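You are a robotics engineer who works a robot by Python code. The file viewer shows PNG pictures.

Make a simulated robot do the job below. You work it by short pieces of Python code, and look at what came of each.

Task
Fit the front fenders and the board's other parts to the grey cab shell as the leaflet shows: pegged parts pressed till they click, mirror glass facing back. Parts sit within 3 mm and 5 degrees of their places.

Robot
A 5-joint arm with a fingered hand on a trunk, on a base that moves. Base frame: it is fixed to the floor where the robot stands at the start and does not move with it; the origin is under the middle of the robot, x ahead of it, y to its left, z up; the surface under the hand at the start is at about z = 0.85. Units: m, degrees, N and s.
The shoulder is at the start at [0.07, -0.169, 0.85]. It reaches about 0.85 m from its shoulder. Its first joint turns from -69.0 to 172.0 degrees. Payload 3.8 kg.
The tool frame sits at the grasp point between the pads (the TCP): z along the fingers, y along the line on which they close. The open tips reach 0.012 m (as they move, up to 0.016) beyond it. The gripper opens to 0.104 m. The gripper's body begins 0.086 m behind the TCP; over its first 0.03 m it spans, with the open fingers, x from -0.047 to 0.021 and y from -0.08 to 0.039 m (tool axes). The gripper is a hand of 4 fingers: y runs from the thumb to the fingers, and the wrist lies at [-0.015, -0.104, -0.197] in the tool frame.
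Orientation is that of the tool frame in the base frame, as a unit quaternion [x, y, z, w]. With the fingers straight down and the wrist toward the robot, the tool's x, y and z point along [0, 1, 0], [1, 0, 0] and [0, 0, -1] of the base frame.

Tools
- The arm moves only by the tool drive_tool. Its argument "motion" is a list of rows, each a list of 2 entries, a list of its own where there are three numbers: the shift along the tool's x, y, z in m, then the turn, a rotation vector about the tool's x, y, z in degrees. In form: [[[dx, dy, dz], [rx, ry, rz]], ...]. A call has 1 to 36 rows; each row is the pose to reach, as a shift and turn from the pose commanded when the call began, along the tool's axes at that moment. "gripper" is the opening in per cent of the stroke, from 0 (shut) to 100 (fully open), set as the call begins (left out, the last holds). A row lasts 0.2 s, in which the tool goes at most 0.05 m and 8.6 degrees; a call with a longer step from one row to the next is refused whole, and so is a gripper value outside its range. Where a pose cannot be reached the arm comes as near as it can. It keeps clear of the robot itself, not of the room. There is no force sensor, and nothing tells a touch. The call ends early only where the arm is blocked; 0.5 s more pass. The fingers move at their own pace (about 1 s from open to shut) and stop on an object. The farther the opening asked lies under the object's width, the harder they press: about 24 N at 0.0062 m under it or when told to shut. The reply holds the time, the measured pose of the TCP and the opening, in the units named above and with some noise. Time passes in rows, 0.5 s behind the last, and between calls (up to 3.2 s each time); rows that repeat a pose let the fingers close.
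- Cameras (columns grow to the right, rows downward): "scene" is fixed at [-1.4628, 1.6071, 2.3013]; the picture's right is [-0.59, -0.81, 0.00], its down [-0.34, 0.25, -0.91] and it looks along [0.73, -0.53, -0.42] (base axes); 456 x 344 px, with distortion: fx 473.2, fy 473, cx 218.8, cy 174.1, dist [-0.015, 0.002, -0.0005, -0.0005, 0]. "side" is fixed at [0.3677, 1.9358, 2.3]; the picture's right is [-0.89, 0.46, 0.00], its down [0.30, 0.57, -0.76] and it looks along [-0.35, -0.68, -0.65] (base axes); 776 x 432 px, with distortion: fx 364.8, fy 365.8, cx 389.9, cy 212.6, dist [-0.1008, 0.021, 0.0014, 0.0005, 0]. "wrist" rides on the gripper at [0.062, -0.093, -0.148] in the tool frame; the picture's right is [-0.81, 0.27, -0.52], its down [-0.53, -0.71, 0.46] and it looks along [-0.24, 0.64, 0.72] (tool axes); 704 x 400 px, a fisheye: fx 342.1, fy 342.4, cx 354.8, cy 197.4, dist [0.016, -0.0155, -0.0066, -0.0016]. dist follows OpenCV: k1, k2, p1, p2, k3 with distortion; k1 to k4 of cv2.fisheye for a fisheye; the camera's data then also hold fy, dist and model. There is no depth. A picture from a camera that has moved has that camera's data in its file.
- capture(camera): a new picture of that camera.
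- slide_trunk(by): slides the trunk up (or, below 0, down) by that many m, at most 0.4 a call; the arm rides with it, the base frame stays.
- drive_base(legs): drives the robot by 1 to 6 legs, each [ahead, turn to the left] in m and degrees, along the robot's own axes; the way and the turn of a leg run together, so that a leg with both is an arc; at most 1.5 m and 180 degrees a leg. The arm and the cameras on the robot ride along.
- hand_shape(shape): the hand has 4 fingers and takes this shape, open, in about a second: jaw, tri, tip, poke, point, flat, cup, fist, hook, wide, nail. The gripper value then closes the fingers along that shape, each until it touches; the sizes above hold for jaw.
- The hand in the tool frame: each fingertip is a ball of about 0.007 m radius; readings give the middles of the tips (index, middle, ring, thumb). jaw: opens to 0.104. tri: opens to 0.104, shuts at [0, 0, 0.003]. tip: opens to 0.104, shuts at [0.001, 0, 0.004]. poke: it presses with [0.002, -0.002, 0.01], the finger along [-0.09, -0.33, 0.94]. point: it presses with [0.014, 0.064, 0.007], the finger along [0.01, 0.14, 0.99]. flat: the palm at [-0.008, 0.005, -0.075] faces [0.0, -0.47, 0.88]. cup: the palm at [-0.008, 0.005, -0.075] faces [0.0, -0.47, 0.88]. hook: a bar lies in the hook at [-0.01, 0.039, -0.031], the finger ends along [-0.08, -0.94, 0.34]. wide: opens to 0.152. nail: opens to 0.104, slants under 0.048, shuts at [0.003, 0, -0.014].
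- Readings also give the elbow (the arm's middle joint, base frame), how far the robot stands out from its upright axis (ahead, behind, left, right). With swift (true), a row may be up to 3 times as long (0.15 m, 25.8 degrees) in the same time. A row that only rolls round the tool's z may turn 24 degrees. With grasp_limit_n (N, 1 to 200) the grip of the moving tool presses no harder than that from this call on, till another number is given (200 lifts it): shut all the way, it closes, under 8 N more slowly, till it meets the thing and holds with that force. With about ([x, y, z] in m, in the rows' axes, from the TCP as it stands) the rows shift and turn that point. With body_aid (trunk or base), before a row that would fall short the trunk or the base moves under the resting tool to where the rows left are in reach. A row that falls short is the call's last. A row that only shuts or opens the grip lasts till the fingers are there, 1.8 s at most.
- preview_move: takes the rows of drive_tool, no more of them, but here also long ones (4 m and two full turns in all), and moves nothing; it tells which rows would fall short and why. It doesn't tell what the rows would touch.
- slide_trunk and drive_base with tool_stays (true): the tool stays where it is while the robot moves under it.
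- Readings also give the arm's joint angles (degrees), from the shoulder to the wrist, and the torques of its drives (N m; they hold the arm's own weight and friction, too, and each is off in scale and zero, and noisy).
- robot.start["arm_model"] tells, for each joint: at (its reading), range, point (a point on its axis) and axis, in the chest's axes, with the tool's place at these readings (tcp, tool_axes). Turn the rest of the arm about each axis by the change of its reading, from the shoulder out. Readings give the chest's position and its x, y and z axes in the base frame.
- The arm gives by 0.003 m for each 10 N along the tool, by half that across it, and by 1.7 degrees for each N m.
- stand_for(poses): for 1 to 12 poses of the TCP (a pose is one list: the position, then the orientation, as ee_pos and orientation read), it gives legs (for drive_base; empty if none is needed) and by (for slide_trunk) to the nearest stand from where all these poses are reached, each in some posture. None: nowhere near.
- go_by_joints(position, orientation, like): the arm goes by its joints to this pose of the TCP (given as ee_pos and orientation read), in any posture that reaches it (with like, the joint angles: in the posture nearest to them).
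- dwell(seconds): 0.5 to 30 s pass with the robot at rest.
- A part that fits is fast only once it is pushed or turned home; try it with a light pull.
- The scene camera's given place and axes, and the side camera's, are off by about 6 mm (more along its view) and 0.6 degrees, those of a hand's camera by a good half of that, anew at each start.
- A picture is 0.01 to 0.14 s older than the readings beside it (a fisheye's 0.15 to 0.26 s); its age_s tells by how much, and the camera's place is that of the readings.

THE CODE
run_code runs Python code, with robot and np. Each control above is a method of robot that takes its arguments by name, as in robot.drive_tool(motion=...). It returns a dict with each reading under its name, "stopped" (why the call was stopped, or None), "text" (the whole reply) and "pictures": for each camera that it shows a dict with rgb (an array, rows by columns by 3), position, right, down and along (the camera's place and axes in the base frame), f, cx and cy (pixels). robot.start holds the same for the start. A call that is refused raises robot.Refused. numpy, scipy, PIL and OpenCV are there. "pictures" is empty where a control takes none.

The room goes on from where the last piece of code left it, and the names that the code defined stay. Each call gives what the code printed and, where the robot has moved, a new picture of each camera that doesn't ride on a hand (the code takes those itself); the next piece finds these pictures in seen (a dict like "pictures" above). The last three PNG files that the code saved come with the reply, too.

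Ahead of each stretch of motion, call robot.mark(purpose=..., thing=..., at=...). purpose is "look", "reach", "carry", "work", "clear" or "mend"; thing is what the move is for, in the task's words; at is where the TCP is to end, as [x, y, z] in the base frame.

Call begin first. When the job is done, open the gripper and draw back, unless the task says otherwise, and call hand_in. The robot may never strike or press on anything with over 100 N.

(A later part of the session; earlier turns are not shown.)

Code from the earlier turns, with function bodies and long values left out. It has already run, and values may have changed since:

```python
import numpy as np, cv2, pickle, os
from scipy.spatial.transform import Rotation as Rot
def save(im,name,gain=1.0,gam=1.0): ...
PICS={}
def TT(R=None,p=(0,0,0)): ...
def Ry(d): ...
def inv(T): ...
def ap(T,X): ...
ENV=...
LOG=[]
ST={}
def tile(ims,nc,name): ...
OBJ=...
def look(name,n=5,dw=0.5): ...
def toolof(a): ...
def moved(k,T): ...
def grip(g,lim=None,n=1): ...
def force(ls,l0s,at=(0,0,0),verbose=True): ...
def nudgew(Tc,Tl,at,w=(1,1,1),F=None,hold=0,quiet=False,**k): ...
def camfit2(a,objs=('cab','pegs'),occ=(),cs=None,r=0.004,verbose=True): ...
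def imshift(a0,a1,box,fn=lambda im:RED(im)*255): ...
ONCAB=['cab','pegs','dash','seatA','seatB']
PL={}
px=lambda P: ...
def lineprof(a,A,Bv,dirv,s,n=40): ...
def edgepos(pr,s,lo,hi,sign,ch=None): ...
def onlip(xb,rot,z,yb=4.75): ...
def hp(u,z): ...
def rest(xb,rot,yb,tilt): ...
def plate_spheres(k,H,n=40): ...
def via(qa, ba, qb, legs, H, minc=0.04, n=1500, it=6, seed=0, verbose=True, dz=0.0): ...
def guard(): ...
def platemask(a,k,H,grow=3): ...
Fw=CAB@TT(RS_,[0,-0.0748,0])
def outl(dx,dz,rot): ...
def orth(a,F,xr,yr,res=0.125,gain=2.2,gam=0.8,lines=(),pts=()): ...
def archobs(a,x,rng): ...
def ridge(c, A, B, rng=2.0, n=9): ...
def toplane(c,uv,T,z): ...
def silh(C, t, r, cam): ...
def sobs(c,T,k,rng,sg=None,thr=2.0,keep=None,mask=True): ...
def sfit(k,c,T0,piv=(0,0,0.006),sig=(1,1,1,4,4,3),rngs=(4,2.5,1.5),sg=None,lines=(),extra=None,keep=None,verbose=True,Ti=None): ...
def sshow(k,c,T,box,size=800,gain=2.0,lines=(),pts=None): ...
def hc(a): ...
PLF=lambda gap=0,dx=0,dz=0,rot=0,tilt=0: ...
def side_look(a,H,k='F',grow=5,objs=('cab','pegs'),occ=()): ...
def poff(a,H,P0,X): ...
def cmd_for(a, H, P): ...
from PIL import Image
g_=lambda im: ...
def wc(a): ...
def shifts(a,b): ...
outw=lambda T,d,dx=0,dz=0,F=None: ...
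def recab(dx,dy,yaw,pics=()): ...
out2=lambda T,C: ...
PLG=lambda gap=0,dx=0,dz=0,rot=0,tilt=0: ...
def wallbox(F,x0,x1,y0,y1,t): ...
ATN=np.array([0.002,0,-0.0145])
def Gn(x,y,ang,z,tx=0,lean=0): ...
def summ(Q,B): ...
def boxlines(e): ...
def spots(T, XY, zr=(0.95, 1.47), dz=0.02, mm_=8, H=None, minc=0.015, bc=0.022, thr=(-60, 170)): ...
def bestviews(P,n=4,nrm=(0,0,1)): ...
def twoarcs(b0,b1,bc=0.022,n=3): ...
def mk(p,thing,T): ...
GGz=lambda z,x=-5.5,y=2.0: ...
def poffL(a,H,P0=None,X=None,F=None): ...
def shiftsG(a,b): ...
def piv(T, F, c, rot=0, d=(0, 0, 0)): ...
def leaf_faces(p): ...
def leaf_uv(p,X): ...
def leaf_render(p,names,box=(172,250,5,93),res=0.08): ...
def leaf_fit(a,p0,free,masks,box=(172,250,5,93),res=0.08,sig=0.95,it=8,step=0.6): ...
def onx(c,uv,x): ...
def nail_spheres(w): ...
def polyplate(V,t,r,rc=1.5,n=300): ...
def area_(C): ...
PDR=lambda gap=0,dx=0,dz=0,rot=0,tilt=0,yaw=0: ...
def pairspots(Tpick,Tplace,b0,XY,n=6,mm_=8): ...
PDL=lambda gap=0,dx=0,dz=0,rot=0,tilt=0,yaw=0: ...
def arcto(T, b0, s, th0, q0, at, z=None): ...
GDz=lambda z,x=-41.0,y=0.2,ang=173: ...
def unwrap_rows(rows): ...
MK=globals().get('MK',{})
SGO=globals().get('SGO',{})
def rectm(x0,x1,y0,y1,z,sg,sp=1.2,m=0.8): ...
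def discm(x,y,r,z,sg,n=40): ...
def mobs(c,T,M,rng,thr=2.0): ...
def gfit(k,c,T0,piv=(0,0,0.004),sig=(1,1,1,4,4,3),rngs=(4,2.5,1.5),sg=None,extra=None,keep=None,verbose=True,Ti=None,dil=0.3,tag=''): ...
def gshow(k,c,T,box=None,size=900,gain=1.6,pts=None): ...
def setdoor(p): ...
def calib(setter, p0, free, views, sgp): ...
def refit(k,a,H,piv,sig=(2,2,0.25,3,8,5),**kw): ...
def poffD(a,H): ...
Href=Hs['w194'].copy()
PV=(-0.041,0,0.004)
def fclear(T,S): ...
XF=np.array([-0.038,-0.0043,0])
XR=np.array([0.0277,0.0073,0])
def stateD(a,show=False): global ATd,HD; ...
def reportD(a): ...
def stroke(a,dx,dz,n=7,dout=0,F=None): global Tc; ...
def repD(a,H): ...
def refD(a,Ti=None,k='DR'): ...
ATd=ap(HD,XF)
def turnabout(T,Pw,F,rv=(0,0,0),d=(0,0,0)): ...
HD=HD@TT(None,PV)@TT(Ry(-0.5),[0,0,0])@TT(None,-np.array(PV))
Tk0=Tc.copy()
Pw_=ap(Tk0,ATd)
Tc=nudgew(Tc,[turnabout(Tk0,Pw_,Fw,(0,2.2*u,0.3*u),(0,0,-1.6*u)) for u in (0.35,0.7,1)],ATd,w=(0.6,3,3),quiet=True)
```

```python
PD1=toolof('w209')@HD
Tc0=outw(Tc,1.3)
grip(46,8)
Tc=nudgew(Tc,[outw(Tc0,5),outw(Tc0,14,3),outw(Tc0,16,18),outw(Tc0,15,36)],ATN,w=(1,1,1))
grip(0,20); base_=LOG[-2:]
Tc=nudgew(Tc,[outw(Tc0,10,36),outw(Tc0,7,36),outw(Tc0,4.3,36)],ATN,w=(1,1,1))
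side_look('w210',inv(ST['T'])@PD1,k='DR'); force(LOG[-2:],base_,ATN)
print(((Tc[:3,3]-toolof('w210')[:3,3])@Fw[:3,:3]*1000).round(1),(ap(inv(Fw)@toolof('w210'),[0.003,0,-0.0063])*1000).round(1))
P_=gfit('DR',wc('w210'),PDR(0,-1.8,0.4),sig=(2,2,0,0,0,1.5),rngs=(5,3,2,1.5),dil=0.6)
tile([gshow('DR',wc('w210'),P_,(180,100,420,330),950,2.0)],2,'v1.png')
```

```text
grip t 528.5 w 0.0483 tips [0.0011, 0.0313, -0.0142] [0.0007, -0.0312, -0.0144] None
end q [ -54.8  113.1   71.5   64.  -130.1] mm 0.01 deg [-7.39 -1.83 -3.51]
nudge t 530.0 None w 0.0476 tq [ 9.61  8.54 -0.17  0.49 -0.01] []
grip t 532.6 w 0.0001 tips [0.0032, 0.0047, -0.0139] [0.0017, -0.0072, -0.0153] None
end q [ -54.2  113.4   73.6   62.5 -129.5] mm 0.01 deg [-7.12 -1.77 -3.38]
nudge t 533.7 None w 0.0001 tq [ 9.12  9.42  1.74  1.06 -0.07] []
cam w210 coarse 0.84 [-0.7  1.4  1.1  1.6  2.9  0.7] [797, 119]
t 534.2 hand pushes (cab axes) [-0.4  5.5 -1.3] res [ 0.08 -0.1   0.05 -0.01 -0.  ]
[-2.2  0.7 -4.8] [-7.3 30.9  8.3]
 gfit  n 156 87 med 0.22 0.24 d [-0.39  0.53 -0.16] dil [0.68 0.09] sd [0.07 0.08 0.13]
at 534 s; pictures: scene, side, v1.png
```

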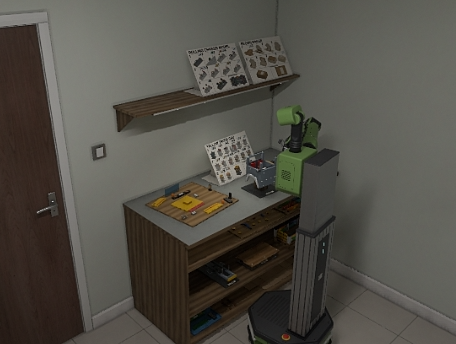

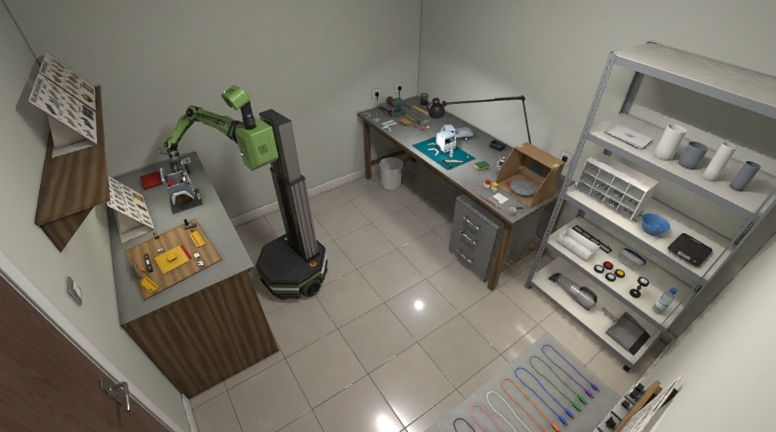

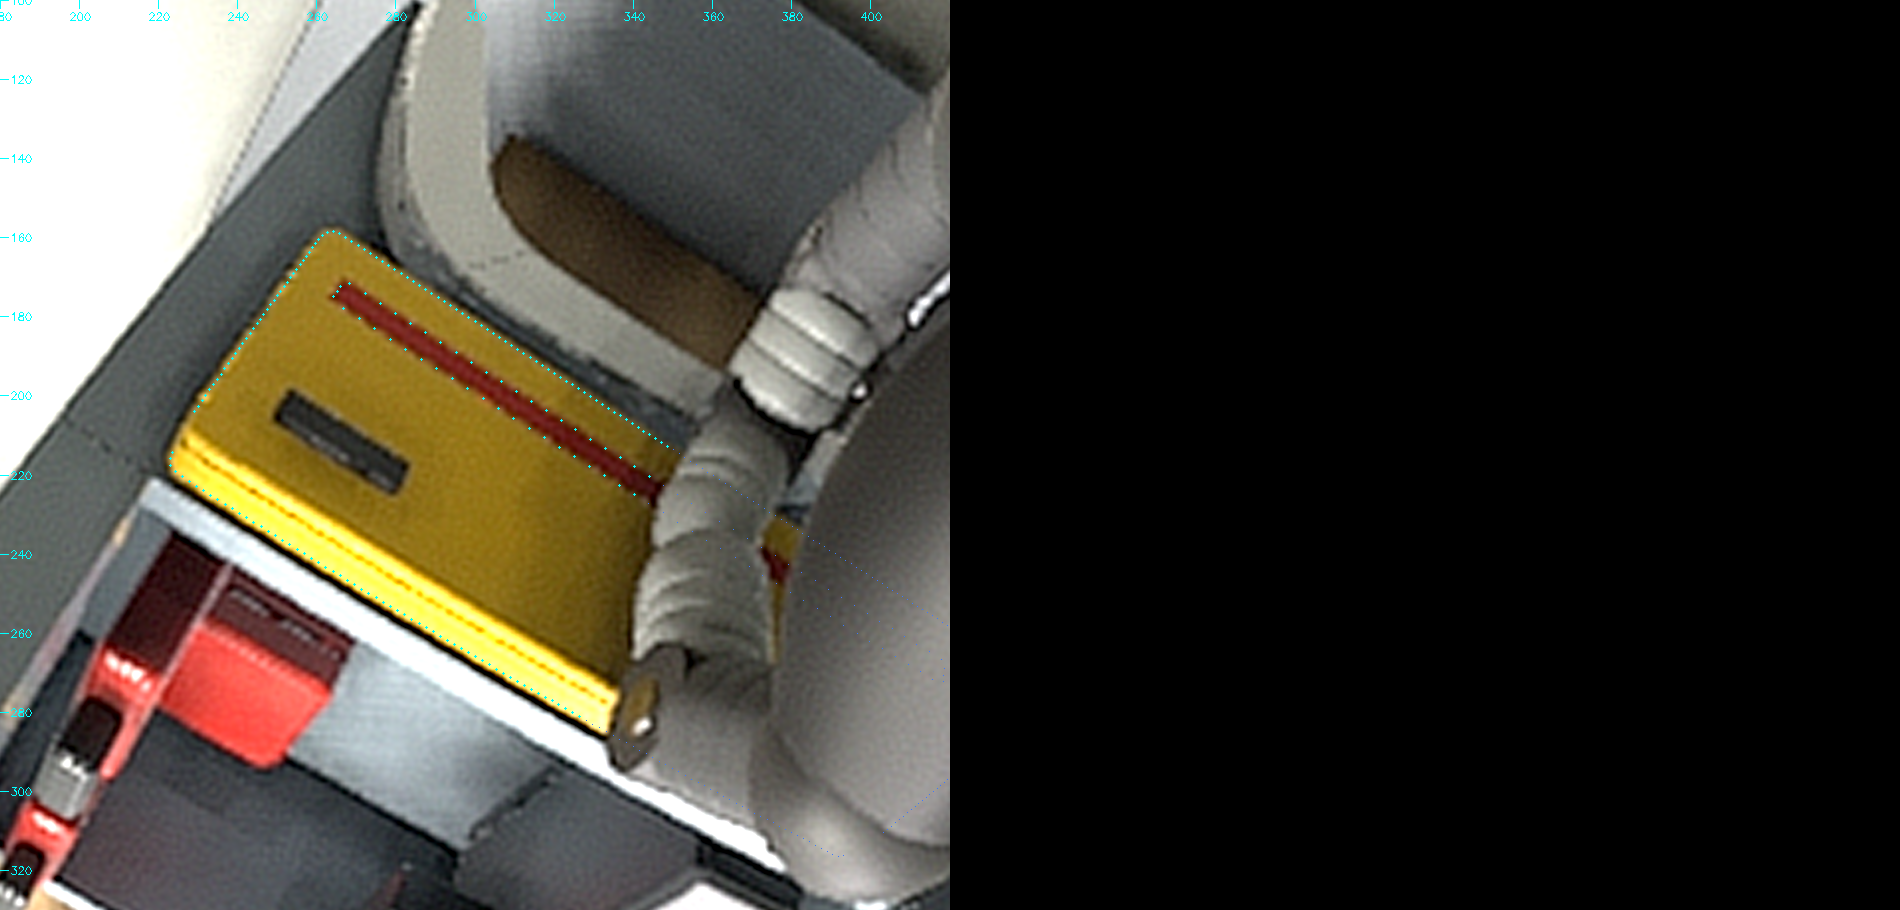

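```python
import inspect
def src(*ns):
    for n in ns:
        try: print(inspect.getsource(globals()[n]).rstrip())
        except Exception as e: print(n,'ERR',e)
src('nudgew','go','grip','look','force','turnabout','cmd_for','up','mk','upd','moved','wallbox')
```

```text
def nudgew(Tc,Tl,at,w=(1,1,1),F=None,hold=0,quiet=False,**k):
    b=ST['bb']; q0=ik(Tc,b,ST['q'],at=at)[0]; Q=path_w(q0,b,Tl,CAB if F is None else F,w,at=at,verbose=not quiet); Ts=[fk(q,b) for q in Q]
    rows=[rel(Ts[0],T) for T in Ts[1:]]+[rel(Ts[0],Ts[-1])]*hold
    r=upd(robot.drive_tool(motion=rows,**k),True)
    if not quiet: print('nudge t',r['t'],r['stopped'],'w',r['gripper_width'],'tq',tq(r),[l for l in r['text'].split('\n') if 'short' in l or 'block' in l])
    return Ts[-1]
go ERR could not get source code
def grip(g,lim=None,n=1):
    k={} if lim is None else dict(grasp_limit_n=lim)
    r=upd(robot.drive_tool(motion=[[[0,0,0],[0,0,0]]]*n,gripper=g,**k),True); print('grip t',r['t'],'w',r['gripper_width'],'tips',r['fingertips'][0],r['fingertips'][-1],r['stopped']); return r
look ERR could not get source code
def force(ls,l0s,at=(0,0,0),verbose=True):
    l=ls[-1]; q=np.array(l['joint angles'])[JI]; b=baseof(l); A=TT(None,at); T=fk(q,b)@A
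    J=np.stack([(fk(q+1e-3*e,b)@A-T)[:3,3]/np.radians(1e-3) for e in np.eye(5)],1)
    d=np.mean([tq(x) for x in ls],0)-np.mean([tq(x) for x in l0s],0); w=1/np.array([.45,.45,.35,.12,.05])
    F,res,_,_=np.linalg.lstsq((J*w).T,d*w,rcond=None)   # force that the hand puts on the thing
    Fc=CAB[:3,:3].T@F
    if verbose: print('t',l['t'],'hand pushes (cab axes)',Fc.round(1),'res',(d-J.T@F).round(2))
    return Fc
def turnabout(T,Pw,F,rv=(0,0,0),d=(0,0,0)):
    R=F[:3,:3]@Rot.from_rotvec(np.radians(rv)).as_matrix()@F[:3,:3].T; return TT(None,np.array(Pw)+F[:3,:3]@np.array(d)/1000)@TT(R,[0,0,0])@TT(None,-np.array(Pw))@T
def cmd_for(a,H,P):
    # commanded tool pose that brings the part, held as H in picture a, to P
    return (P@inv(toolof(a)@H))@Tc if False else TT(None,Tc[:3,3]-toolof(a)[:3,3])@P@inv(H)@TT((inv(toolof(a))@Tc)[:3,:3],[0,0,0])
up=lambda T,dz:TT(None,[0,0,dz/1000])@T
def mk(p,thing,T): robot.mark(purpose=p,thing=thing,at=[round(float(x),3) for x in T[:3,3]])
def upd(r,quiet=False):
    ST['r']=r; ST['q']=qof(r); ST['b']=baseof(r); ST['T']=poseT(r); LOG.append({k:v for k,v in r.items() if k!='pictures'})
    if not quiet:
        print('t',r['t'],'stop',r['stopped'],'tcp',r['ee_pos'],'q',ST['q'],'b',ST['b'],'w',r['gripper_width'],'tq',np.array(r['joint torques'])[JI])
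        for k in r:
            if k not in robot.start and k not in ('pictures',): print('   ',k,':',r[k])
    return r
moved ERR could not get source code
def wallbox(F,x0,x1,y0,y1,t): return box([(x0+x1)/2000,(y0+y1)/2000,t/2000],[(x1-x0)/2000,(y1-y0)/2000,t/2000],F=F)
at 534 s; pictures: none, as the robot has not moved
```

```python
import types
L_=[]
for n,f in list(globals().items()):
    if isinstance(f,types.FunctionType) and not n.startswith('_'):
        try: L_.append(n+str(inspect.signature(f)).replace(' ',''))
        except: pass
s_=' ; '.join(L_); print(len(s_)); print(s_[:6800])
```

```text
11364
least_squares(fun,x0,jac='2-point',bounds=(-inf,inf),method='trf',ftol=1e-08,xtol=1e-08,gtol=1e-08,x_scale=None,loss='linear',f_scale=1.0,diff_step=None,tr_solver=None,tr_options=None,jac_sparsity=None,max_nfev=None,verbose=0,args=(),kwargs=None,callback=None,workers=None) ; U(v) ; camR(p) ; proj(p,X) ; ray(p,uv) ; onplane(p,uv,P0,n) ; onz(p,uv,z) ; tri(obs) ; ortho(p,O,ex,ey,xr,yr,res) ; save(im,name,gain=1.0,gam=1.0) ; crop(p,box,s,gain=1.0,gam=1.0,pts=None,grid=True,lines=None) ; snap(name,cam='wrist',n=5) ; px(P) ; C(x,y) ; W2(x,y) ; rodr(a,th) ; TT(R=None,p=(0,0,0)) ; Rx(d) ; Ry(d) ; Rz(d) ; inv(T) ; ap(T,X) ; chestT(b) ; fk(q,b,full=False) ; skel(q,b) ; perr(T,Tg) ; poseT(r) ; baseof(r) ; qof(r) ; toolR(z,y) ; rel(Tc,T) ; adj(p,d) ; D3(x,y) ; C3(x,y) ; W3(x,y) ; names(c) ; f(a,H,k='F',grow=5,objs=('cab','pegs'),occ=()) ; box(c,h,R=None,F=None) ; sdf(bx,P) ; line(a,b,n) ; hand_spheres(w=0.104) ; body_spheres(q,b,w=0.104,fingers=True) ; clear(q,b,w=0.104,skip=(),fingers=True,extra=None) ; vcam(T) ; map_coordinates(input,coordinates,output=None,order=3,mode='constant',cval=0.0,prefilter=True) ; freeness(uv) ; minimize(fun,x0,args=(),method=None,jac=None,hess=None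,hessp=None,bounds=None,constraints=(),tol=None,callback=None,options=None) ; look_opt(PTS,N,b,seeds,zr=(0.9,1.48),minc=0.04,free_b=False) ; draw_view(T,name='',pts=None,keys=None) ; upd(r,quiet=False) ; interpT(A,B,t) ; dist(A,B) ; resample(Ts,dp=0.04,da=7.0,ease=True) ; jpath(qs,b,n=30) ; pathclear(Q,b,**k) ; drive(Ts,Tc=None,dp=0.04,da=7.5,ease=True,hold=0,quiet=False,check=True,**k) ; deconv(im,sig=1.0,K=0.004) ; sharp(p,sig=1.0,K=0.004) ; ex(H) ; rect(p,res=0.0005) ; grid_im(im,xr,yr,res,st=0.02,gain=1.0) ; bortho(p,h,xr=(-0.46,0.02),yr=(-0.02,0.44),res=0.0004,gain=1.2) ; camchk(p) ; rodv(a,th) ; fkv(Q,Bs) ; clearv(Q,Bs,w=0.104,skip=(),fingers=True,extra=None,H=None,each=False) ; plan(qa,qb,b,minc=0.04,nv=2,n=41,init=None,**k) ; prev(Ts,dp=0.04,da=7.5,quiet=False) ; gaussian_filter(input,sigma,order=0,output=None,mode='reflect',cval=0.0,truncate=4.0,*,radius=None,axes=None) ; prism(poly,z0,z1,F=None) ; bx(x0,x1,y0,y1,z0,z1,F=None) ; cyl(x,y,r,z0,z1,F=None,n=16) ; topo(V) ; inside(PL,P) ; occluded(PL,C,P,eps=0.0006) ; samples(S,C,sp=0.002,occ=(),use=None) ; measure(p,uv,nrm,rng=3.0,thr=2.0) ; valid_px(p,uv) ; edge_obs(p,S,T,rng=3.0,sp=0.002,occ=(),use=None,thr=2.0) ; edge_res(p,V,o) ; overlay(p,items,box,s,gain=1.3,gam=1.0,pts=None,occ=(),sh=True) ; dT(d) ; camT(p) ; withT(p,C) ; P5(x,y) ; P6(x,y) ; P7(x,y) ; binary_erosion(input,structure=None,iterations=1,mask=None,output=None,border_value=0,origin=0,brute_force=False,*,axes=None) ; cabS(c) ; camof(a,hev_=None,d=None) ; cabfit(pics,its=(3,2,1.5),OCC=None) ; wrap(a) ; ik_S(T,S) ; margin(Q) ; base_clear(B) ; self_clear(Q) ; stands(T,step=0.02,mm=6,zr=(0.93,1.475),bc=0.025,xr=(-0.25,0.95),yr=(-0.95,0.9)) ; drivecost(b0,B,legs=False) ; ik(T,b,q0,free=(),wo=0.02,reg=0.0,zr=(0.6,1.483),at=(0,0,0)) ; summ(Q,B) ; legpath(b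,legs,n=16) ; legcheck(q,b,legs,**k) ; wire(p,keys) ; look(name,n=5,dw=0.5) ; toolcam(p) ; circ(im,p,box,s,P,r,col=(0,255,0)) ; mm(c) ; solids(name,par=None) ; wsolids(name) ; gradP(p,P,n) ; bbox_occ(name,p,others,Ts) ; scene_at(a) ; current(a,k) ; fit(pics,objs,par=None,dof=None,he=False,camfree=True,rngs=(3,2,1.5),pts=(),zb=False,verbose=True,sp=0.002,prior=None,psig=3.0,thr=2.0,cs=None) ; show(a,objs,box=None,s=None,gain=1.3,gam=1.0,pts=None,size=1100,pad=14,Tov=None) ; tile(ims,nc,name) ; handmask(p,grow=3) ; cabK(c0) ; roofK(c) ; panelK(c) ; doorK(c) ; boxK(c) ; dashK(c) ; seatK(c) ; onb(px_,py_,ang) ; refine(a,uv,r=2.5,dark=False) ; a9(x,y) ; a10(x,y) ; a11(x,y) ; a8(x,y) ; a7(x,y) ; f0(x,show=False) ; ftip(h) ; sh(dx,dy,dz,T=None) ; src(*ns) ; envbox(name,pad=0.001) ; fixed_xy(T,b,mm_=6,zr=(0.95,1.48),step=0.01,tol=0.012) ; lst(Q,B,n=5) ; Gseat(s_,phi) ; now() ; sync(a=None) ; lin(q,b,Tl,at=(0,0,0),n=6) ; run(Q,b,**k) ; tip_spheres(w,shape='tip') ; toolof(a) ; moved(k,T) ; rep(D) ; grip(g,lim=None,n=1) ; handpic(a,k) ; inhand(k,pics,T,piv,sig,rngs=(3,2,1.5,1.5),box=(260,170,440,350),s=5,par=None,pts=(),thr=2.0,name='a.png',gain=1.5,gam=0.85) ; setin(k,a,H) ; part_spheres(k,H,step=0.008) ; vbox(V,F,pad=0.0) ; setcab() ; offs(dx,dy,dz,T,F=None) ; where(a,H,Pl) ; PG(*n) ; nudge(Tc,Tt,at,n=3,hold=0,b=None,quiet=False,**k) ; peek(name,k,H,Pl,objs=('cab',),dw=0.5,rngs=(2.5,1.5,1.5),cs=None) ; seated(a,k,Pl,dof=(2,),T0_=None,sig=None,rngs=(2.5,1.5,1.5),piv=None,thr=2.0,use=None) ; ik_B(Ts,B) ; TTv(R,p) ; G1(psi) ; G2(phi) ; spots(T,XY,zr=(0.95,1.47),dz=0.02,mm_=8,H=None,minc=0.015,bc=0.022,thr=(-60,170)) ; jc(a,c) ; rs(x) ; rs2(x) ; pegsK(c0) ; pA(x,y) ; pB(x,y) ; pE(x,y) ; tgt(dx,dy,dz,yaw=0) ; seated2(a,k,Pl,T0_,dof=(0,1,3,4,5),piv=None,n=10,sig=None,spread=(1.5,1.5,1.5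,2,2,3),rngs=(3.5,2.5,1.5,1.5),thr=2.0,use=None,top=3,seed=0) ; score(a,k,S,thr=2.0,use=None) ; orthoF(a,F,xr,yr,res=0.0001,gain=1.6,gam=0.8,step=5,fn=None,label=None,lines=None) ; camfit(a,objs=('cab','pegs'),cs=None,verbose=False,r=0.004) ; peek2(name,k,H,Pl,objs=('cab','pegs'),dw=0.5,cs=None) ; poseoff(Pl,x,y,z,rx,ry,rz) ; jac(q,b) ; tq(l) ; force(ls,l0s,at=(0,0,0),verbose=True) ; camscore(a,objs) ; grads(a,sig=0.8) ; edge_pts(a,objs,sp=0.003,Tov=None) ; gscore(a,uv,N,cap=8) ; coarse(a,objs,r=0.004,st=0.0005,rz=0.003,Tov=None) ; views(X,n=8,maxd=0.6,margin_=25) ; triF(F,obs) ; k_dash(c) ; arcend(b0,s,th) ; arcs(T,b0,sr=(-0.5,0.5),ds=0.02,thr=(-150,150),zr=(0.95,1.47),dz=0.02,mm_=10,bc=0.025,H=None,minc=0.02,keepz=True,also=()) ; acost(R,b0,q0=None) ; ikw(T,b,q0,at=(0,0,0),F=None,w=(1,1,1),free=(),reg=0.0,wo=0.02) ; Gdash(phi,dep=0.006,y=0.001) ; sing(Q,b) ; da_angle(q) ; path_w(q,b,Tl,F,w,at=(0,0,0),verbose=True) ; coarse_pose(a,k,T,piv,spread,n=1500,it=4,seed=0) ; partfit(a,k,T,piv,spread=(2,2,1,2,2,2),dof=(0,1,2,3,4,5),sig=None,ref=None,tries=3,rngs=(2,1.5,1.2)) ; dashT(dx,dy,z,lean=10,yaw=0,roll=0) ; smooth_join(*Qs,n=61,s=2.0) ; isol(I,par=None) ; samples2(S,rad,C,sp=0.001,occ=(),use=None) ; spts(s,S,rad) ; icam(I,a) ; iworld(I,a) ; isample(I,a,others=(),sp=None) ; inst(k,views,T=None,**kw) ; bundle(Is,par=None,cams=(),cs=None,rngs=(2,1.5,1.2),psig=1.0,thr=2.0,verbose=True,cc=0.45) ; icoarse(I,spread,others=(),n=1500,it=4,seed=0) ; show2(a,Is,box=None,size=800,gain=1.5,gam=0.85,pad=14,pts=None,label=True) ; peek3(name,k,H,Pl,objs=('cab','pegs'),dw=0.5,cs=None) ; hfit(a,k,H,piv,occ=('cab',),spread=(1.2,1.2,1.2,1.5,1.5,1.5),sig=(2,2,2,3,3,3),dof=range(0,6),tries=2,verbose=True,views=None,**kw) ; thumbmask(p,grow=2) ; blob(a,uv,r,fn) ; RED(im) ; reltrack(Iref,a,H0,piv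,occ=('cab',),pts=(),sig=(2,2,2,2,2,3),rngs=(2,1.3,1.0),filt=None,thr=2.0,cons=(),verbose=True,Hp=None) ; needles(a,H) ; nudgew(Tc,Tl,at,w=(1,1,1),F=None,hold=0,quiet=False,**k) ; camfit2(a,objs=('cab','pegs'),o
at 534 s; pictures: none, as the robot has not moved
```

```python
print(s_[6800:]); print(list(OBJ.keys())); print(list(PL.keys())); print(list(MK.keys())); print(SGO); print(ATN, ATd, XF, XR, PV); print(np.round(HD,4)); print(np.round(Href,4))
```

```text
cc=(),cs=None,r=0.004,verbose=True) ; peek4(name,k,H,Pl,objs=('cab','pegs'),occ=(),dw=0.5,n=8) ; dashlook(a) ; dt(*a,**k) ; FD(P,e) ; dashfit(a,H0,Hp) ; hinge(th,x=-34.6,y=0,yaw=0,z=0) ; handT(ix,iy,iz,lam,w,phi=-20,yaw=2) ; dash_sdf(Tdash,P) ; goto_states(Tc,sts,w,n=1) ; lookd(a,T0_,spread=(2,2,2,2,3,2),dof=range(0,6),sig=(3,3,3,3,5,3)) ; bp(x,y,z=0) ; stack(pics,F,xr,yr,res) ; fftconvolve(in1,in2,mode='full',axes=None) ; wiener(im,sig,K) ; down(P,hd,lean=0,phi=0) ; handclear(T,H,lim=0.02,skip=()) ; k_wheel(c) ; FW(P,e) ; addobj(k,kind,T,mirror=None,sp=0.001) ; Gw(dl,dep=0.0032) ; Fb(z) ; PlF(dx=5.2,dz=-3.2,rot=0) ; Gf(sg,lean=0,phi=0,z=0.0075,slope=6) ; hc(a) ; srch(T,nm,mm_=6,step=0.015,n=3,b00=None) ; bez(P,n=33) ; clear_each(Q,B,H,skip=(),arm=True) ; thin(H,d=0.012) ; plan2(qa,qb,b,H,minc=0.05,nv=2,n=25,tries=4,seed=0,bb=None,wj=0.002,skip=(),ramp=0.25) ; show_path(Q,B,H,st=5) ; plan3(qa,qb,b,H,minc=0.05,nv=3,n=21,init=None,bb=None,wj=0.002,skip=(),ramp=0.2,it=14,N=120,s0=18,seed=0,verbose=True) ; dk(im) ; bbox_(x,y,ang,lx,ly,h,z0=0) ; segbox(a,b_,w,h) ; objbox(k,pad=0.0005,V=None) ; hclear_v(Ts,H,skip=()) ; p2list(row,phi2=45) ; intool(a,I) ; solvehd(P,hds_,phi,q0_,b) ; ptips(d,r=(0,0,0)) ; cmdpose(L=1.4) ; prevk(Ts,Tk,dp=0.04,da=7.5,quiet=False) ; go(Q,b=None,dp=0.04,da=7.5,hold=0,Tk=None,dry=False,ease=True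,**k) ; Bpose(P,az,tilt=47,ph=0) ; g_(im) ; FR(P,e) ; wheelH(a,H,dof=(0,1,2,5),sig=(2,2,1,3,3,6),cons=()) ; imshift(a0,a1,box,fn=<function<lambda>at0x7f7297a58d60>) ; tl(Q,b) ; off(a,H,Pl,X=(0,0,0),say=True) ; wl(n_) ; spokes(a,T,rr=(8,12.5)) ; twist(T,deg,P) ; wortho(a,z=2.1) ; shiftcab(dx,dy,yaw,pics=()) ; pokelook(n_,dw=0.5) ; toL(P) ; k_fender(c) ; chroma(a,name=None,fn=None) ; Gp(x,y,ang,z=0.0072,lean=0) ; twolegs(b0,b1,bc=0.022,n=1) ; consdir(q,b) ; camfitc(a,objs,cs=None,r=0.003,verbose=True,fn=None,thr=4) ; up(T,dz) ; cres(C,n) ; cnorm(C) ; pedges(C,t,r,cam,idx=None,ty=None) ; smeas(p,uv,n,sg,rng) ; pobs(c,T,C,t,r,rng,sgs,types=(0,1,2),thr=3,mask=True) ; pres(c,T,C,t,r,o) ; pshow(c,T,C,t,r,box=None,size=800,gain=1.2,pts=None) ; fitshape(C0,t,r,VW,TF,rngs=(3,2,1.5),nk=75,sm=0.12) ; pfit(k,views,T0,piv=(0,0,0),sig=(3,3,3,5,5,5),rngs=(4,2.5,1.5),hand=False,extra=None,types=(0,1,2),sgs=None,verbose=True,keep=None) ; hcam(a) ; psd(k,X) ; gl(c) ; guard() ; Gq(x,y,ang,z,tx=0,lean=0) ; ballim(a,i,r,h=32,s=10) ; tt(a) ; hop(rot,z,c=(-45.5,47),bias=-1.5) ; basemove(b,legs) ; lineprof(a,A,Bv,dirv,s,n=40) ; edgepos(pr,s,lo,hi,sign,ch=None) ; onlip(xb,rot,z,yb=4.75) ; hp(u,z) ; rest(xb,rot,yb,tilt) ; plate_spheres(k,H,n=40) ; via(qa,ba,qb,legs,H,minc=0.04,n=1500,it=6,seed=0,verbose=True,dz=0.0) ; platemask(a,k,H,grow=3) ; outl(dx,dz,rot) ; orth(a,F,xr,yr,res=0.125,gain=2.2,gam=0.8,lines=(),pts=()) ; archobs(a,x,rng) ; fa(x) ; ridge(c,A,B,rng=2.0,n=9) ; toplane(c,uv,T,z) ; silh(C,t,r,cam) ; sobs(c,T,k,rng,sg=None,thr=2.0,keep=None,mask=True) ; sfit(k,c,T0,piv=(0,0,0.006),sig=(1,1,1,4,4,3),rngs=(4,2.5,1.5),sg=None,lines=(),extra=None,keep=None,verbose=True,Ti=None) ; sshow(k,c,T,box,size=800,gain=2.0,lines=(),pts=None) ; PLF(gap=0,dx=0,dz=0,rot=0,tilt=0) ; side_look(a,H,k='F',grow=5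,objs=('cab','pegs'),occ=()) ; poff(a,H,P0,X) ; cmd_for(a,H,P) ; wc(a) ; shifts(a,b) ; outw(T,d,dx=0,dz=0,F=None) ; recab(dx,dy,yaw,pics=()) ; out2(T,C) ; PLG(gap=0,dx=0,dz=0,rot=0,tilt=0) ; wallbox(F,x0,x1,y0,y1,t) ; Gn(x,y,ang,z,tx=0,lean=0) ; boxlines(e) ; bestviews(P,n=4,nrm=(0,0,1)) ; twoarcs(b0,b1,bc=0.022,n=3) ; mk(p,thing,T) ; GGz(z,x=-5.5,y=2.0) ; poffL(a,H,P0=None,X=None,F=None) ; shiftsG(a,b) ; piv(T,F,c,rot=0,d=(0,0,0)) ; leaf_faces(p) ; leaf_uv(p,X) ; leaf_render(p,names,box=(172,250,5,93),res=0.08) ; leaf_fit(a,p0,free,masks,box=(172,250,5,93),res=0.08,sig=0.95,it=8,step=0.6) ; onx(c,uv,x) ; nail_spheres(w) ; polyplate(V,t,r,rc=1.5,n=300) ; area_(C) ; PDR(gap=0,dx=0,dz=0,rot=0,tilt=0,yaw=0) ; pairspots(Tpick,Tplace,b0,XY,n=6,mm_=8) ; PDL(gap=0,dx=0,dz=0,rot=0,tilt=0,yaw=0) ; arcto(T,b0,s,th0,q0,at,z=None) ; GDz(z,x=-41.0,y=0.2,ang=173) ; unwrap_rows(rows) ; rectm(x0,x1,y0,y1,z,sg,sp=1.2,m=0.8) ; discm(x,y,r,z,sg,n=40) ; mobs(c,T,M,rng,thr=2.0) ; gfit(k,c,T0,piv=(0,0,0.004),sig=(1,1,1,4,4,3),rngs=(4,2.5,1.5),sg=None,extra=None,keep=None,verbose=True,Ti=None,dil=0.3,tag='') ; gshow(k,c,T,box=None,size=900,gain=1.6,pts=None) ; setdoor(p) ; calib(setter,p0,free,views,sgp) ; refit(k,a,H,piv,sig=(2,2,0.25,3,8,5),**kw) ; poffD(a,H) ; refD(a,Ti=None,k='DR') ; fclear(T,S) ; stateD(a,show=False) ; reportD(a) ; stroke(a,dx,dz,n=7,dout=0,F=None) ; repD(a,H) ; turnabout(T,Pw,F,rv=(0,0,0),d=(0,0,0))
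['cab', 'roof', 'panel', 'doorR', 'doorL', 'grille', 'bumper', 'hl1', 'hl2', 'dash', 'seatB', 'seatA', 'pegs', 'wheel', 'F2', 'F1']
['F', 'G', 'DR', 'DL']
['DR', 'DL']
{'DR': [-0.55, -0.25, 0.85], 'DL': [-0.55, -0.25, 0.85]}
[ 0.002   0.     -0.0145] [ 0.0073  0.0041 -0.0083] [-0.038  -0.0043  0.    ] [0.0277 0.0073 0.    ] (-0.041, 0, 0.004)
[[ 0.9981 -0.0135 -0.0602  0.0451]
 [-0.0139 -0.9999 -0.0058 -0.0007]
 [-0.0601  0.0067 -0.9982 -0.0106]
 [ 0.      0.      0.      1.    ]]
[[ 0.9951 -0.0542  0.0822  0.0437]
 [-0.0535 -0.9985 -0.0106 -0.002 ]
 [ 0.0826  0.0062 -0.9966 -0.0028]
 [ 0.      0.      0.      1.    ]]
at 534 s; pictures: none, as the robot has not moved
```

```python
mk('work','right door',outw(Tc0,2.2,36))
Tp=outw(Tc0,2.2,36)
Tc=nudgew(Tc,[outw(Tc0,3.2,36),Tp],ATN,w=(1,3,3))
side_look('w211',HD,k='DR',grow=0) if False else None
look('w211'); 
f=force(LOG[-2:],base_,ATN)
camfit2('w211',['cab','pegs','F1'])
print('cmd-cam',((Tc[:3,3]-toolof('w211')[:3,3])@Fw[:3,:3]*1000).round(1))
save(PICS['w211']['rgb'],'a.png',gain=1.5)
```

```text
end q [ -56.2  116.3   71.9   64.8 -129.8] mm 0.01 deg [-8.77 -0.24 -0.41]
nudge t 534.9 None w 0.0001 tq [ 9.19 10.22  2.63  1.47 -0.18] []
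t 535.4 hand pushes (cab axes) [-1.5  8.4 -0.4] res [ 0.25 -0.29  0.15 -0.05 -0.03]
cam w211 coarse 0.78 [-2.3 -0.  -0.4  1.3  3.1  0.5] [790, 112, 23]
cmd-cam [-2.3  0.4 -6.9]
at 535 s; pictures: scene, side, a.png
```

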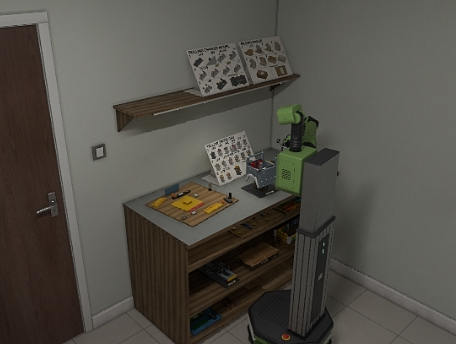

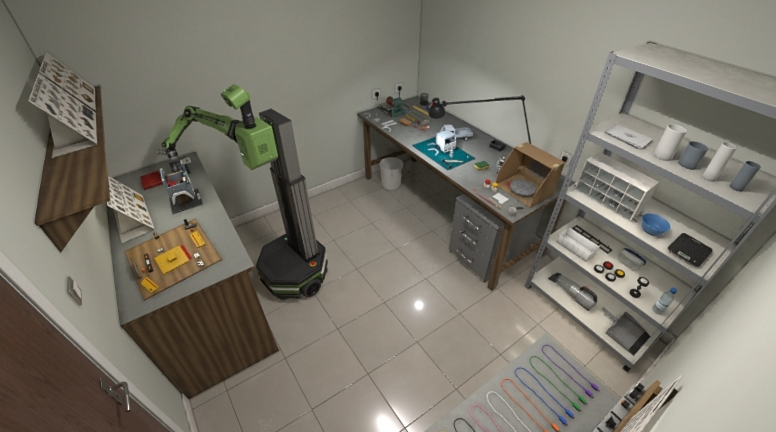

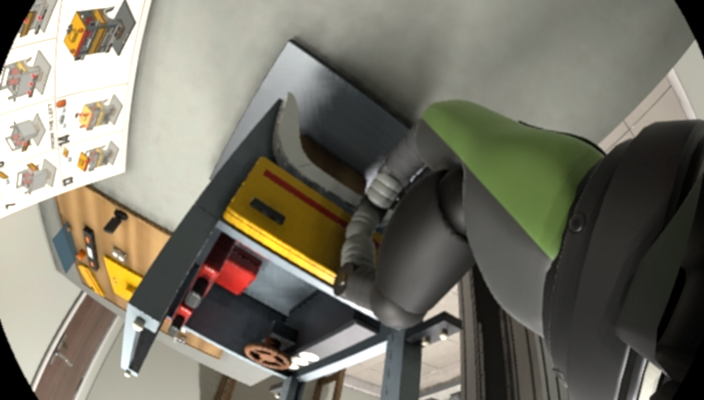

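```python
mk('work','right door',Tc0)
Tc=nudgew(Tc,[outw(Tc0,8,36),outw(Tc0,14,33)],ATN,w=(1,3,3))
Tc=nudgew(Tc,[outw(Tc0,15,26),outw(Tc0,15,18),outw(Tc0,15,10),outw(Tc0,15,4),outw(Tc0,14,0),outw(Tc0,12,0)],ATN,w=(1,3,3),gripper=48)
look('w211b'); camfit2('w211b',['cab','pegs','F1'])
print('cmd-cam',((Tc[:3,3]-toolof('w211b')[:3,3])@Fw[:3,:3]*1000).round(1), ST['r']['fingertips'])
Tt_=toolof('w211b'); 
tips_=np.array(ST['r']['fingertips']); print(tips_)
c=wc('w211b'); P0_=PDR(0,-2.2,0.9); 
Tf=gfit('DR',c,P0_,piv=(0,0,0.004),sig=(1,1,0,0,0,2),rngs=(3,2,1.5)); 
Tf=Tf[0] if isinstance(Tf,tuple) else Tf
print((inv(Fw)@Tf)[:3,3]*1000)
im=gshow('DR',c,Tf); save(im,'a.png') if im is not None else None
```

```text
end q [ -56.8  115.4   69.8   66.9 -130.8] mm 0.01 deg [-8.41 -0.24 -0.4 ]
nudge t 536.2 None w 0.0001 tq [10.11  9.31 -1.02  0.71 -0.02] []
end q [ -55.1  109.3   72.3   70.6 -134. ] mm 0.00 deg [-0.48 -0.01 -0.03]
nudge t 537.9 None w 0.0498 tq [ 8.01  9.36 -0.31  0.74 -0.03] []
cam w211b coarse 0.72 [-0.8  0.7  1.2  1.3  1.7 -2.7] [844, 53, 43]
cmd-cam [-2.3  0.6 -1.8] [[0.0007, 0.0316, -0.0117], [-0.0081, -0.004, -0.0465], [-0.0262, -0.0068, -0.0554], [0.0007, -0.033, -0.0142]]
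[[ 0.0007  0.0316 -0.0117]
 [-0.0081 -0.004  -0.0465]
 [-0.0262 -0.0068 -0.0554]
 [ 0.0007 -0.033  -0.0142]]
 gfit  n 260 181 med 0.25 0.28 d [0.13 0.04 0.13] dil [0.74 0.08] sd [0.06 0.03 0.05]
[-2.0739 31.9379 -0.    ]
at 538 s; pictures: scene, side, a.png
```

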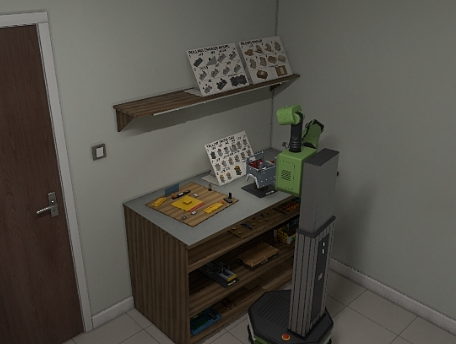

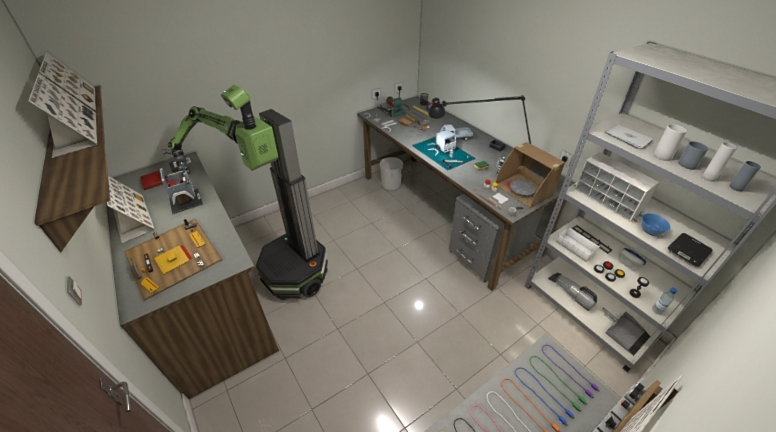

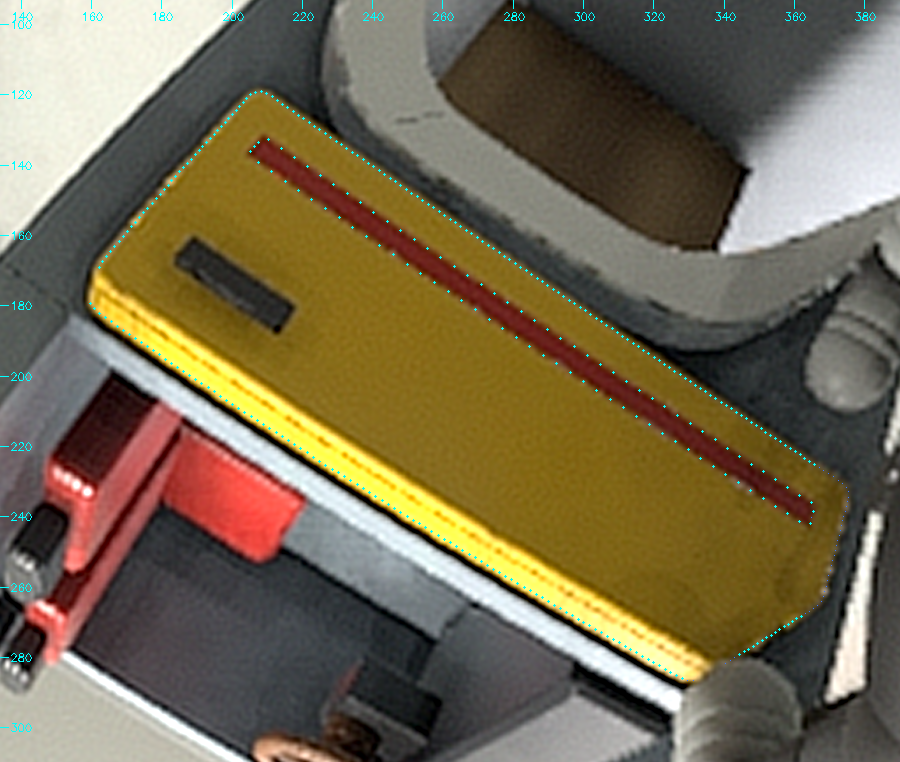

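```python
Tc=nudgew(Tc,[outw(Tc0,7,0),outw(Tc0,3,0),outw(Tc0,1.2,0)],ATN,w=(1,3,3))
grip(0,15)
look('w212'); base2=LOG[-2:]; camfit2('w212',['cab','pegs','F1'])
print('cmd-cam',((Tc[:3,3]-toolof('w212')[:3,3])@Fw[:3,:3]*1000).round(1))
Tk=Tc.copy()
Tc=nudgew(Tc,[outw(Tk,1.3),outw(Tk,2.6),outw(Tk,3.8)],ATN,w=(1,3,3))
look('w213'); f=force(LOG[-2:],base2,ATN); camfit2('w213',['cab','pegs','F1'])
print('cmd-cam',((Tc[:3,3]-toolof('w213')[:3,3])@Fw[:3,:3]*1000).round(1), ST['r']['gripper_width'])
ims=[]
for a in ('w212','w213'):
    c=wc(a); Tf=gfit('DR',c,PDR(0,-2.1,0.9),piv=(0,0,0.004),sig=(1,1,0,0,0,2),rngs=(3,2,1.5)); Tf=Tf[0] if isinstance(Tf,tuple) else Tf; print((inv(Fw)@Tf)[:3,3]*1000); ims.append(gshow('DR',c,PDR(0,-2.1,0.9),size=800))
tile(ims,2,'a.png')
```

```text
end q [ -54.4  109.4   74.4   68.9 -133.4] mm 0.00 deg [-0.08 -0.   -0.  ]
nudge t 539.7 None w 0.0497 tq [8.24 9.51 0.38 0.74 0.06] []
grip t 541.0 w 0.0401 tips [0.0017, 0.0264, -0.0134] [0.0022, -0.0292, -0.0138] None
cam w212 coarse 0.73 [-0.7  0.2  0.4  2.3  0.8 -2. ] [877, 52, 38]
cmd-cam [-1.9  0.2 -1.1]
end q [ -54.7  109.4   73.7   69.5 -133.6] mm 0.00 deg [-0.13 -0.   -0.01]
nudge t 542.6 None w 0.0392 tq [ 8.42  8.34 -1.33  0.43 -0.01] []
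t 543.1 hand pushes (cab axes) [ 0.1 -5.9  3.3] res [-0.39  0.58 -0.19  0.02 -0.01]
cam w213 coarse 0.73 [ 0.1 -0.   1.3 -0.5  2.2 -0.7] [863, 50, 38]
cmd-cam [-1.8  0.6  0.5] 0.036
 gfit  n 234 165 med 0.21 0.21 d [0.   0.1  0.07] dil [0.69 0.1 ] sd [0.06 0.03 0.06]
[-2.0998 32.0004 -0.    ]
 gfit  n 235 167 med 0.23 0.21 d [-0.04  0.09  0.19] dil [0.72 0.1 ] sd [0.06 0.03 0.06]
[-2.1426 31.994  -0.    ]
at 543 s; pictures: scene, side, a.png
```

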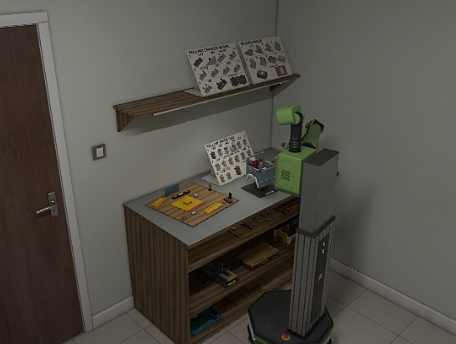

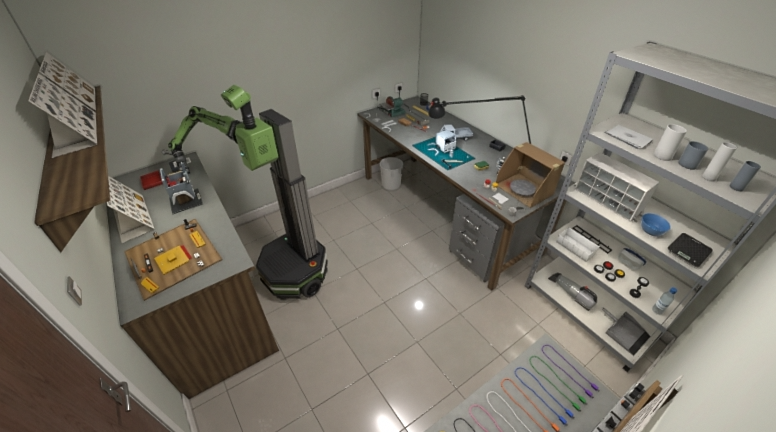

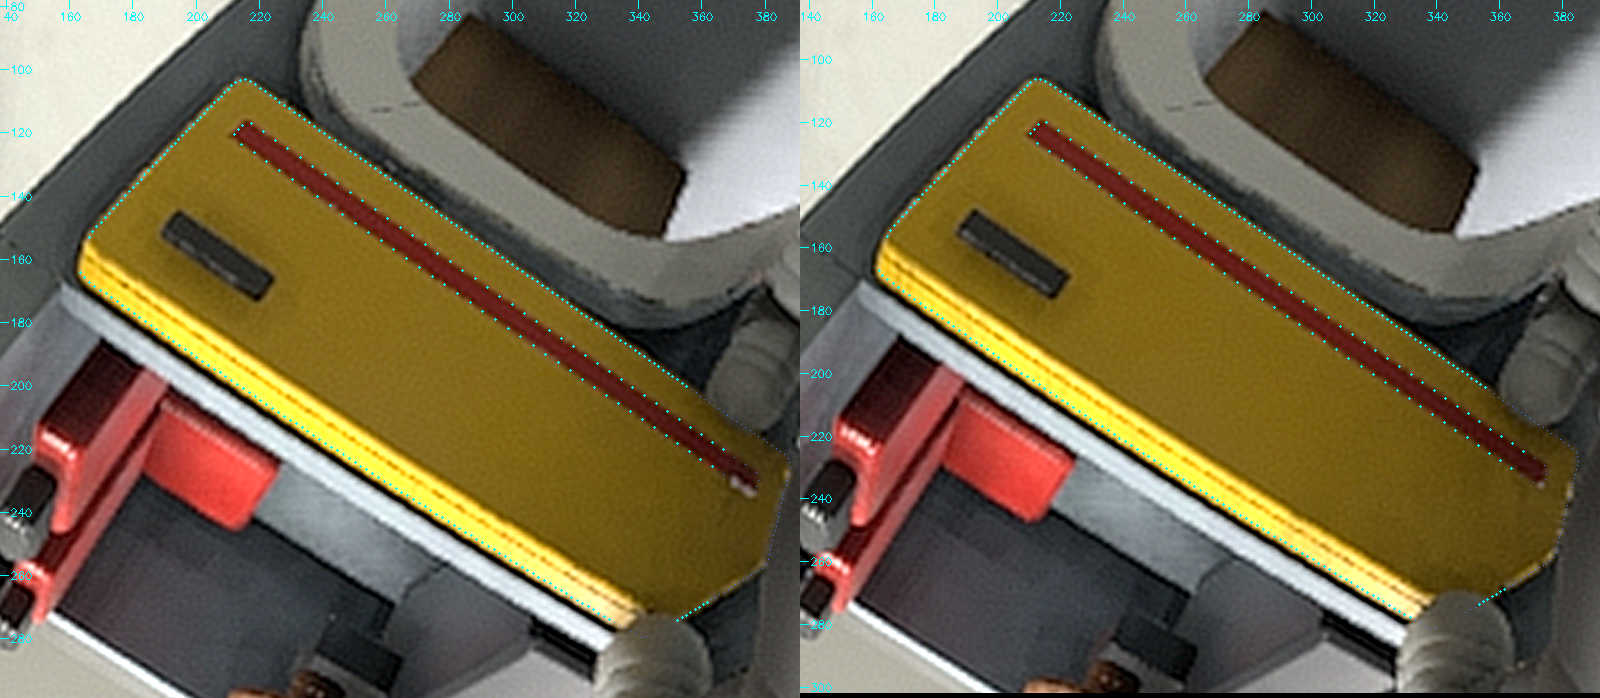

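```python
Tout=outw(Tc0,30,0,3); mk('clear','right door',Tout)
Tc=nudgew(Tc,[outw(Tk,1.5),outw(Tk,1.5),outw(Tk,4)],ATN,w=(1,3,3),gripper=48)
Tc=nudgew(Tc,[outw(Tc0,12,0,0),outw(Tc0,22,0,1),Tout],ATN,w=(1,3,3))
look('w214'); camfit2('w214',['cab','pegs','F1'])
c=wc('w214'); Tf=gfit('DR',c,PDR(0,-2.1,0.9),piv=(0,0,0.004),sig=(1,1,0,0,0,2),rngs=(3,2,1.5)); Tf=Tf[0] if isinstance(Tf,tuple) else Tf; print((inv(Fw)@Tf)[:3,3]*1000)
save(gshow('DR',c,PDR(0,-2.1,0.9)),'a.png')
print(OBJ['doorR'].keys() if isinstance(OBJ['doorR'],dict) else OBJ['doorR'])
print(ST['q'],ST['b'])
```

```text
end q [ -54.7  109.4   73.6   69.5 -133.6] mm 0.00 deg [-0.13 -0.   -0.01]
nudge t 544.2 None w 0.0502 tq [ 7.49  8.94 -0.46  0.68  0.  ] []
end q [ -56.   109.    68.5   73.7 -134.8] mm 0.00 deg [-0.9  -0.03 -0.05]
nudge t 545.3 None w 0.0499 tq [ 8.2   8.92 -0.79  0.79 -0.01] []
cam w214 coarse 0.75 [-0.6  0.9  0.3 -0.2  0.6 -2.3] [889, 53, 45]
 gfit  n 300 182 med 0.31 0.23 d [0.13 0.07 0.11] dil [0.58 0.05] sd [0.05 0.03 0.05]
[-1.9653 31.9725 -0.    ]
dict_keys(['kind', 'T', 'onboard'])
[ -56.1  109.    68.4   74.2 -134.9] [ 0.1772 -0.0851 17.3605  1.2749]
at 546 s; pictures: scene, side, a.png
```

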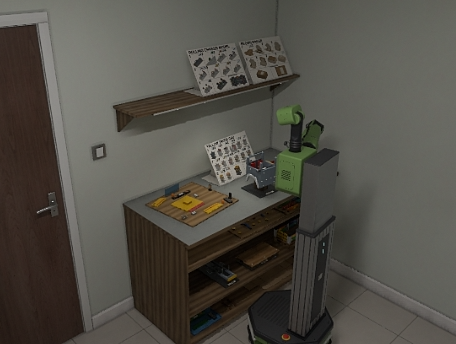

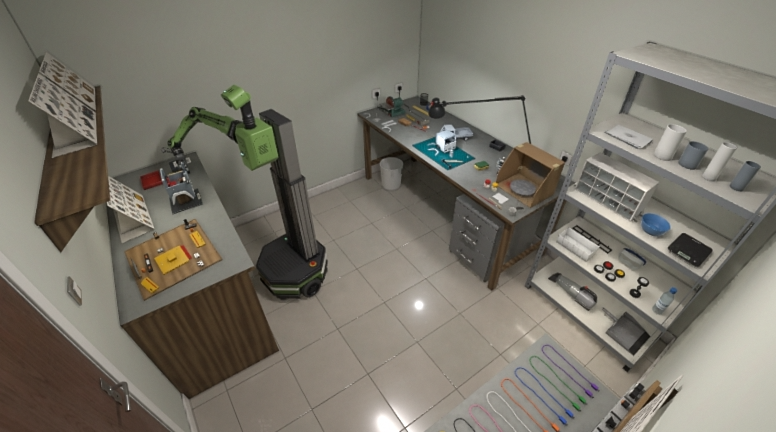

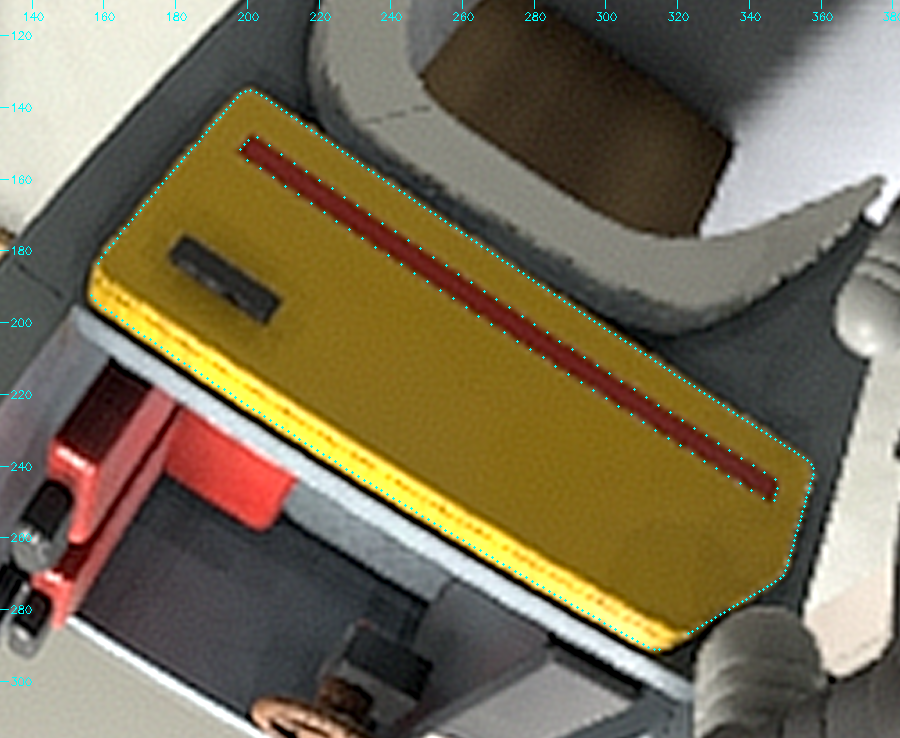

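```python
moved('doorR',PDR(0,-2.1,0.95)); ONCAB.append('doorR'); ENV['a_doorR']=wallbox(Fw,-61,56,9,54,11)
print([k for k in PICS.keys()][:12], len(PICS))
ims=[]
for a in ('w173','w174','w175','w187'):
    ims.append(Image.fromarray(np.clip(PICS[a]['rgb']*1.3,0,255).astype(np.uint8)))
tile(ims,2,'a.png')
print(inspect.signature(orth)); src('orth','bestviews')
```

```text
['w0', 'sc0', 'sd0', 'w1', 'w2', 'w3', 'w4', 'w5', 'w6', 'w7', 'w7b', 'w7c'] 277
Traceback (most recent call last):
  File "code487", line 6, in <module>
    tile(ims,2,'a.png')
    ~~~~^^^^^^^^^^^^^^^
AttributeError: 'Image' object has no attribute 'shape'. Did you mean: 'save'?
at 546 s; pictures: none, as the robot has not moved
```

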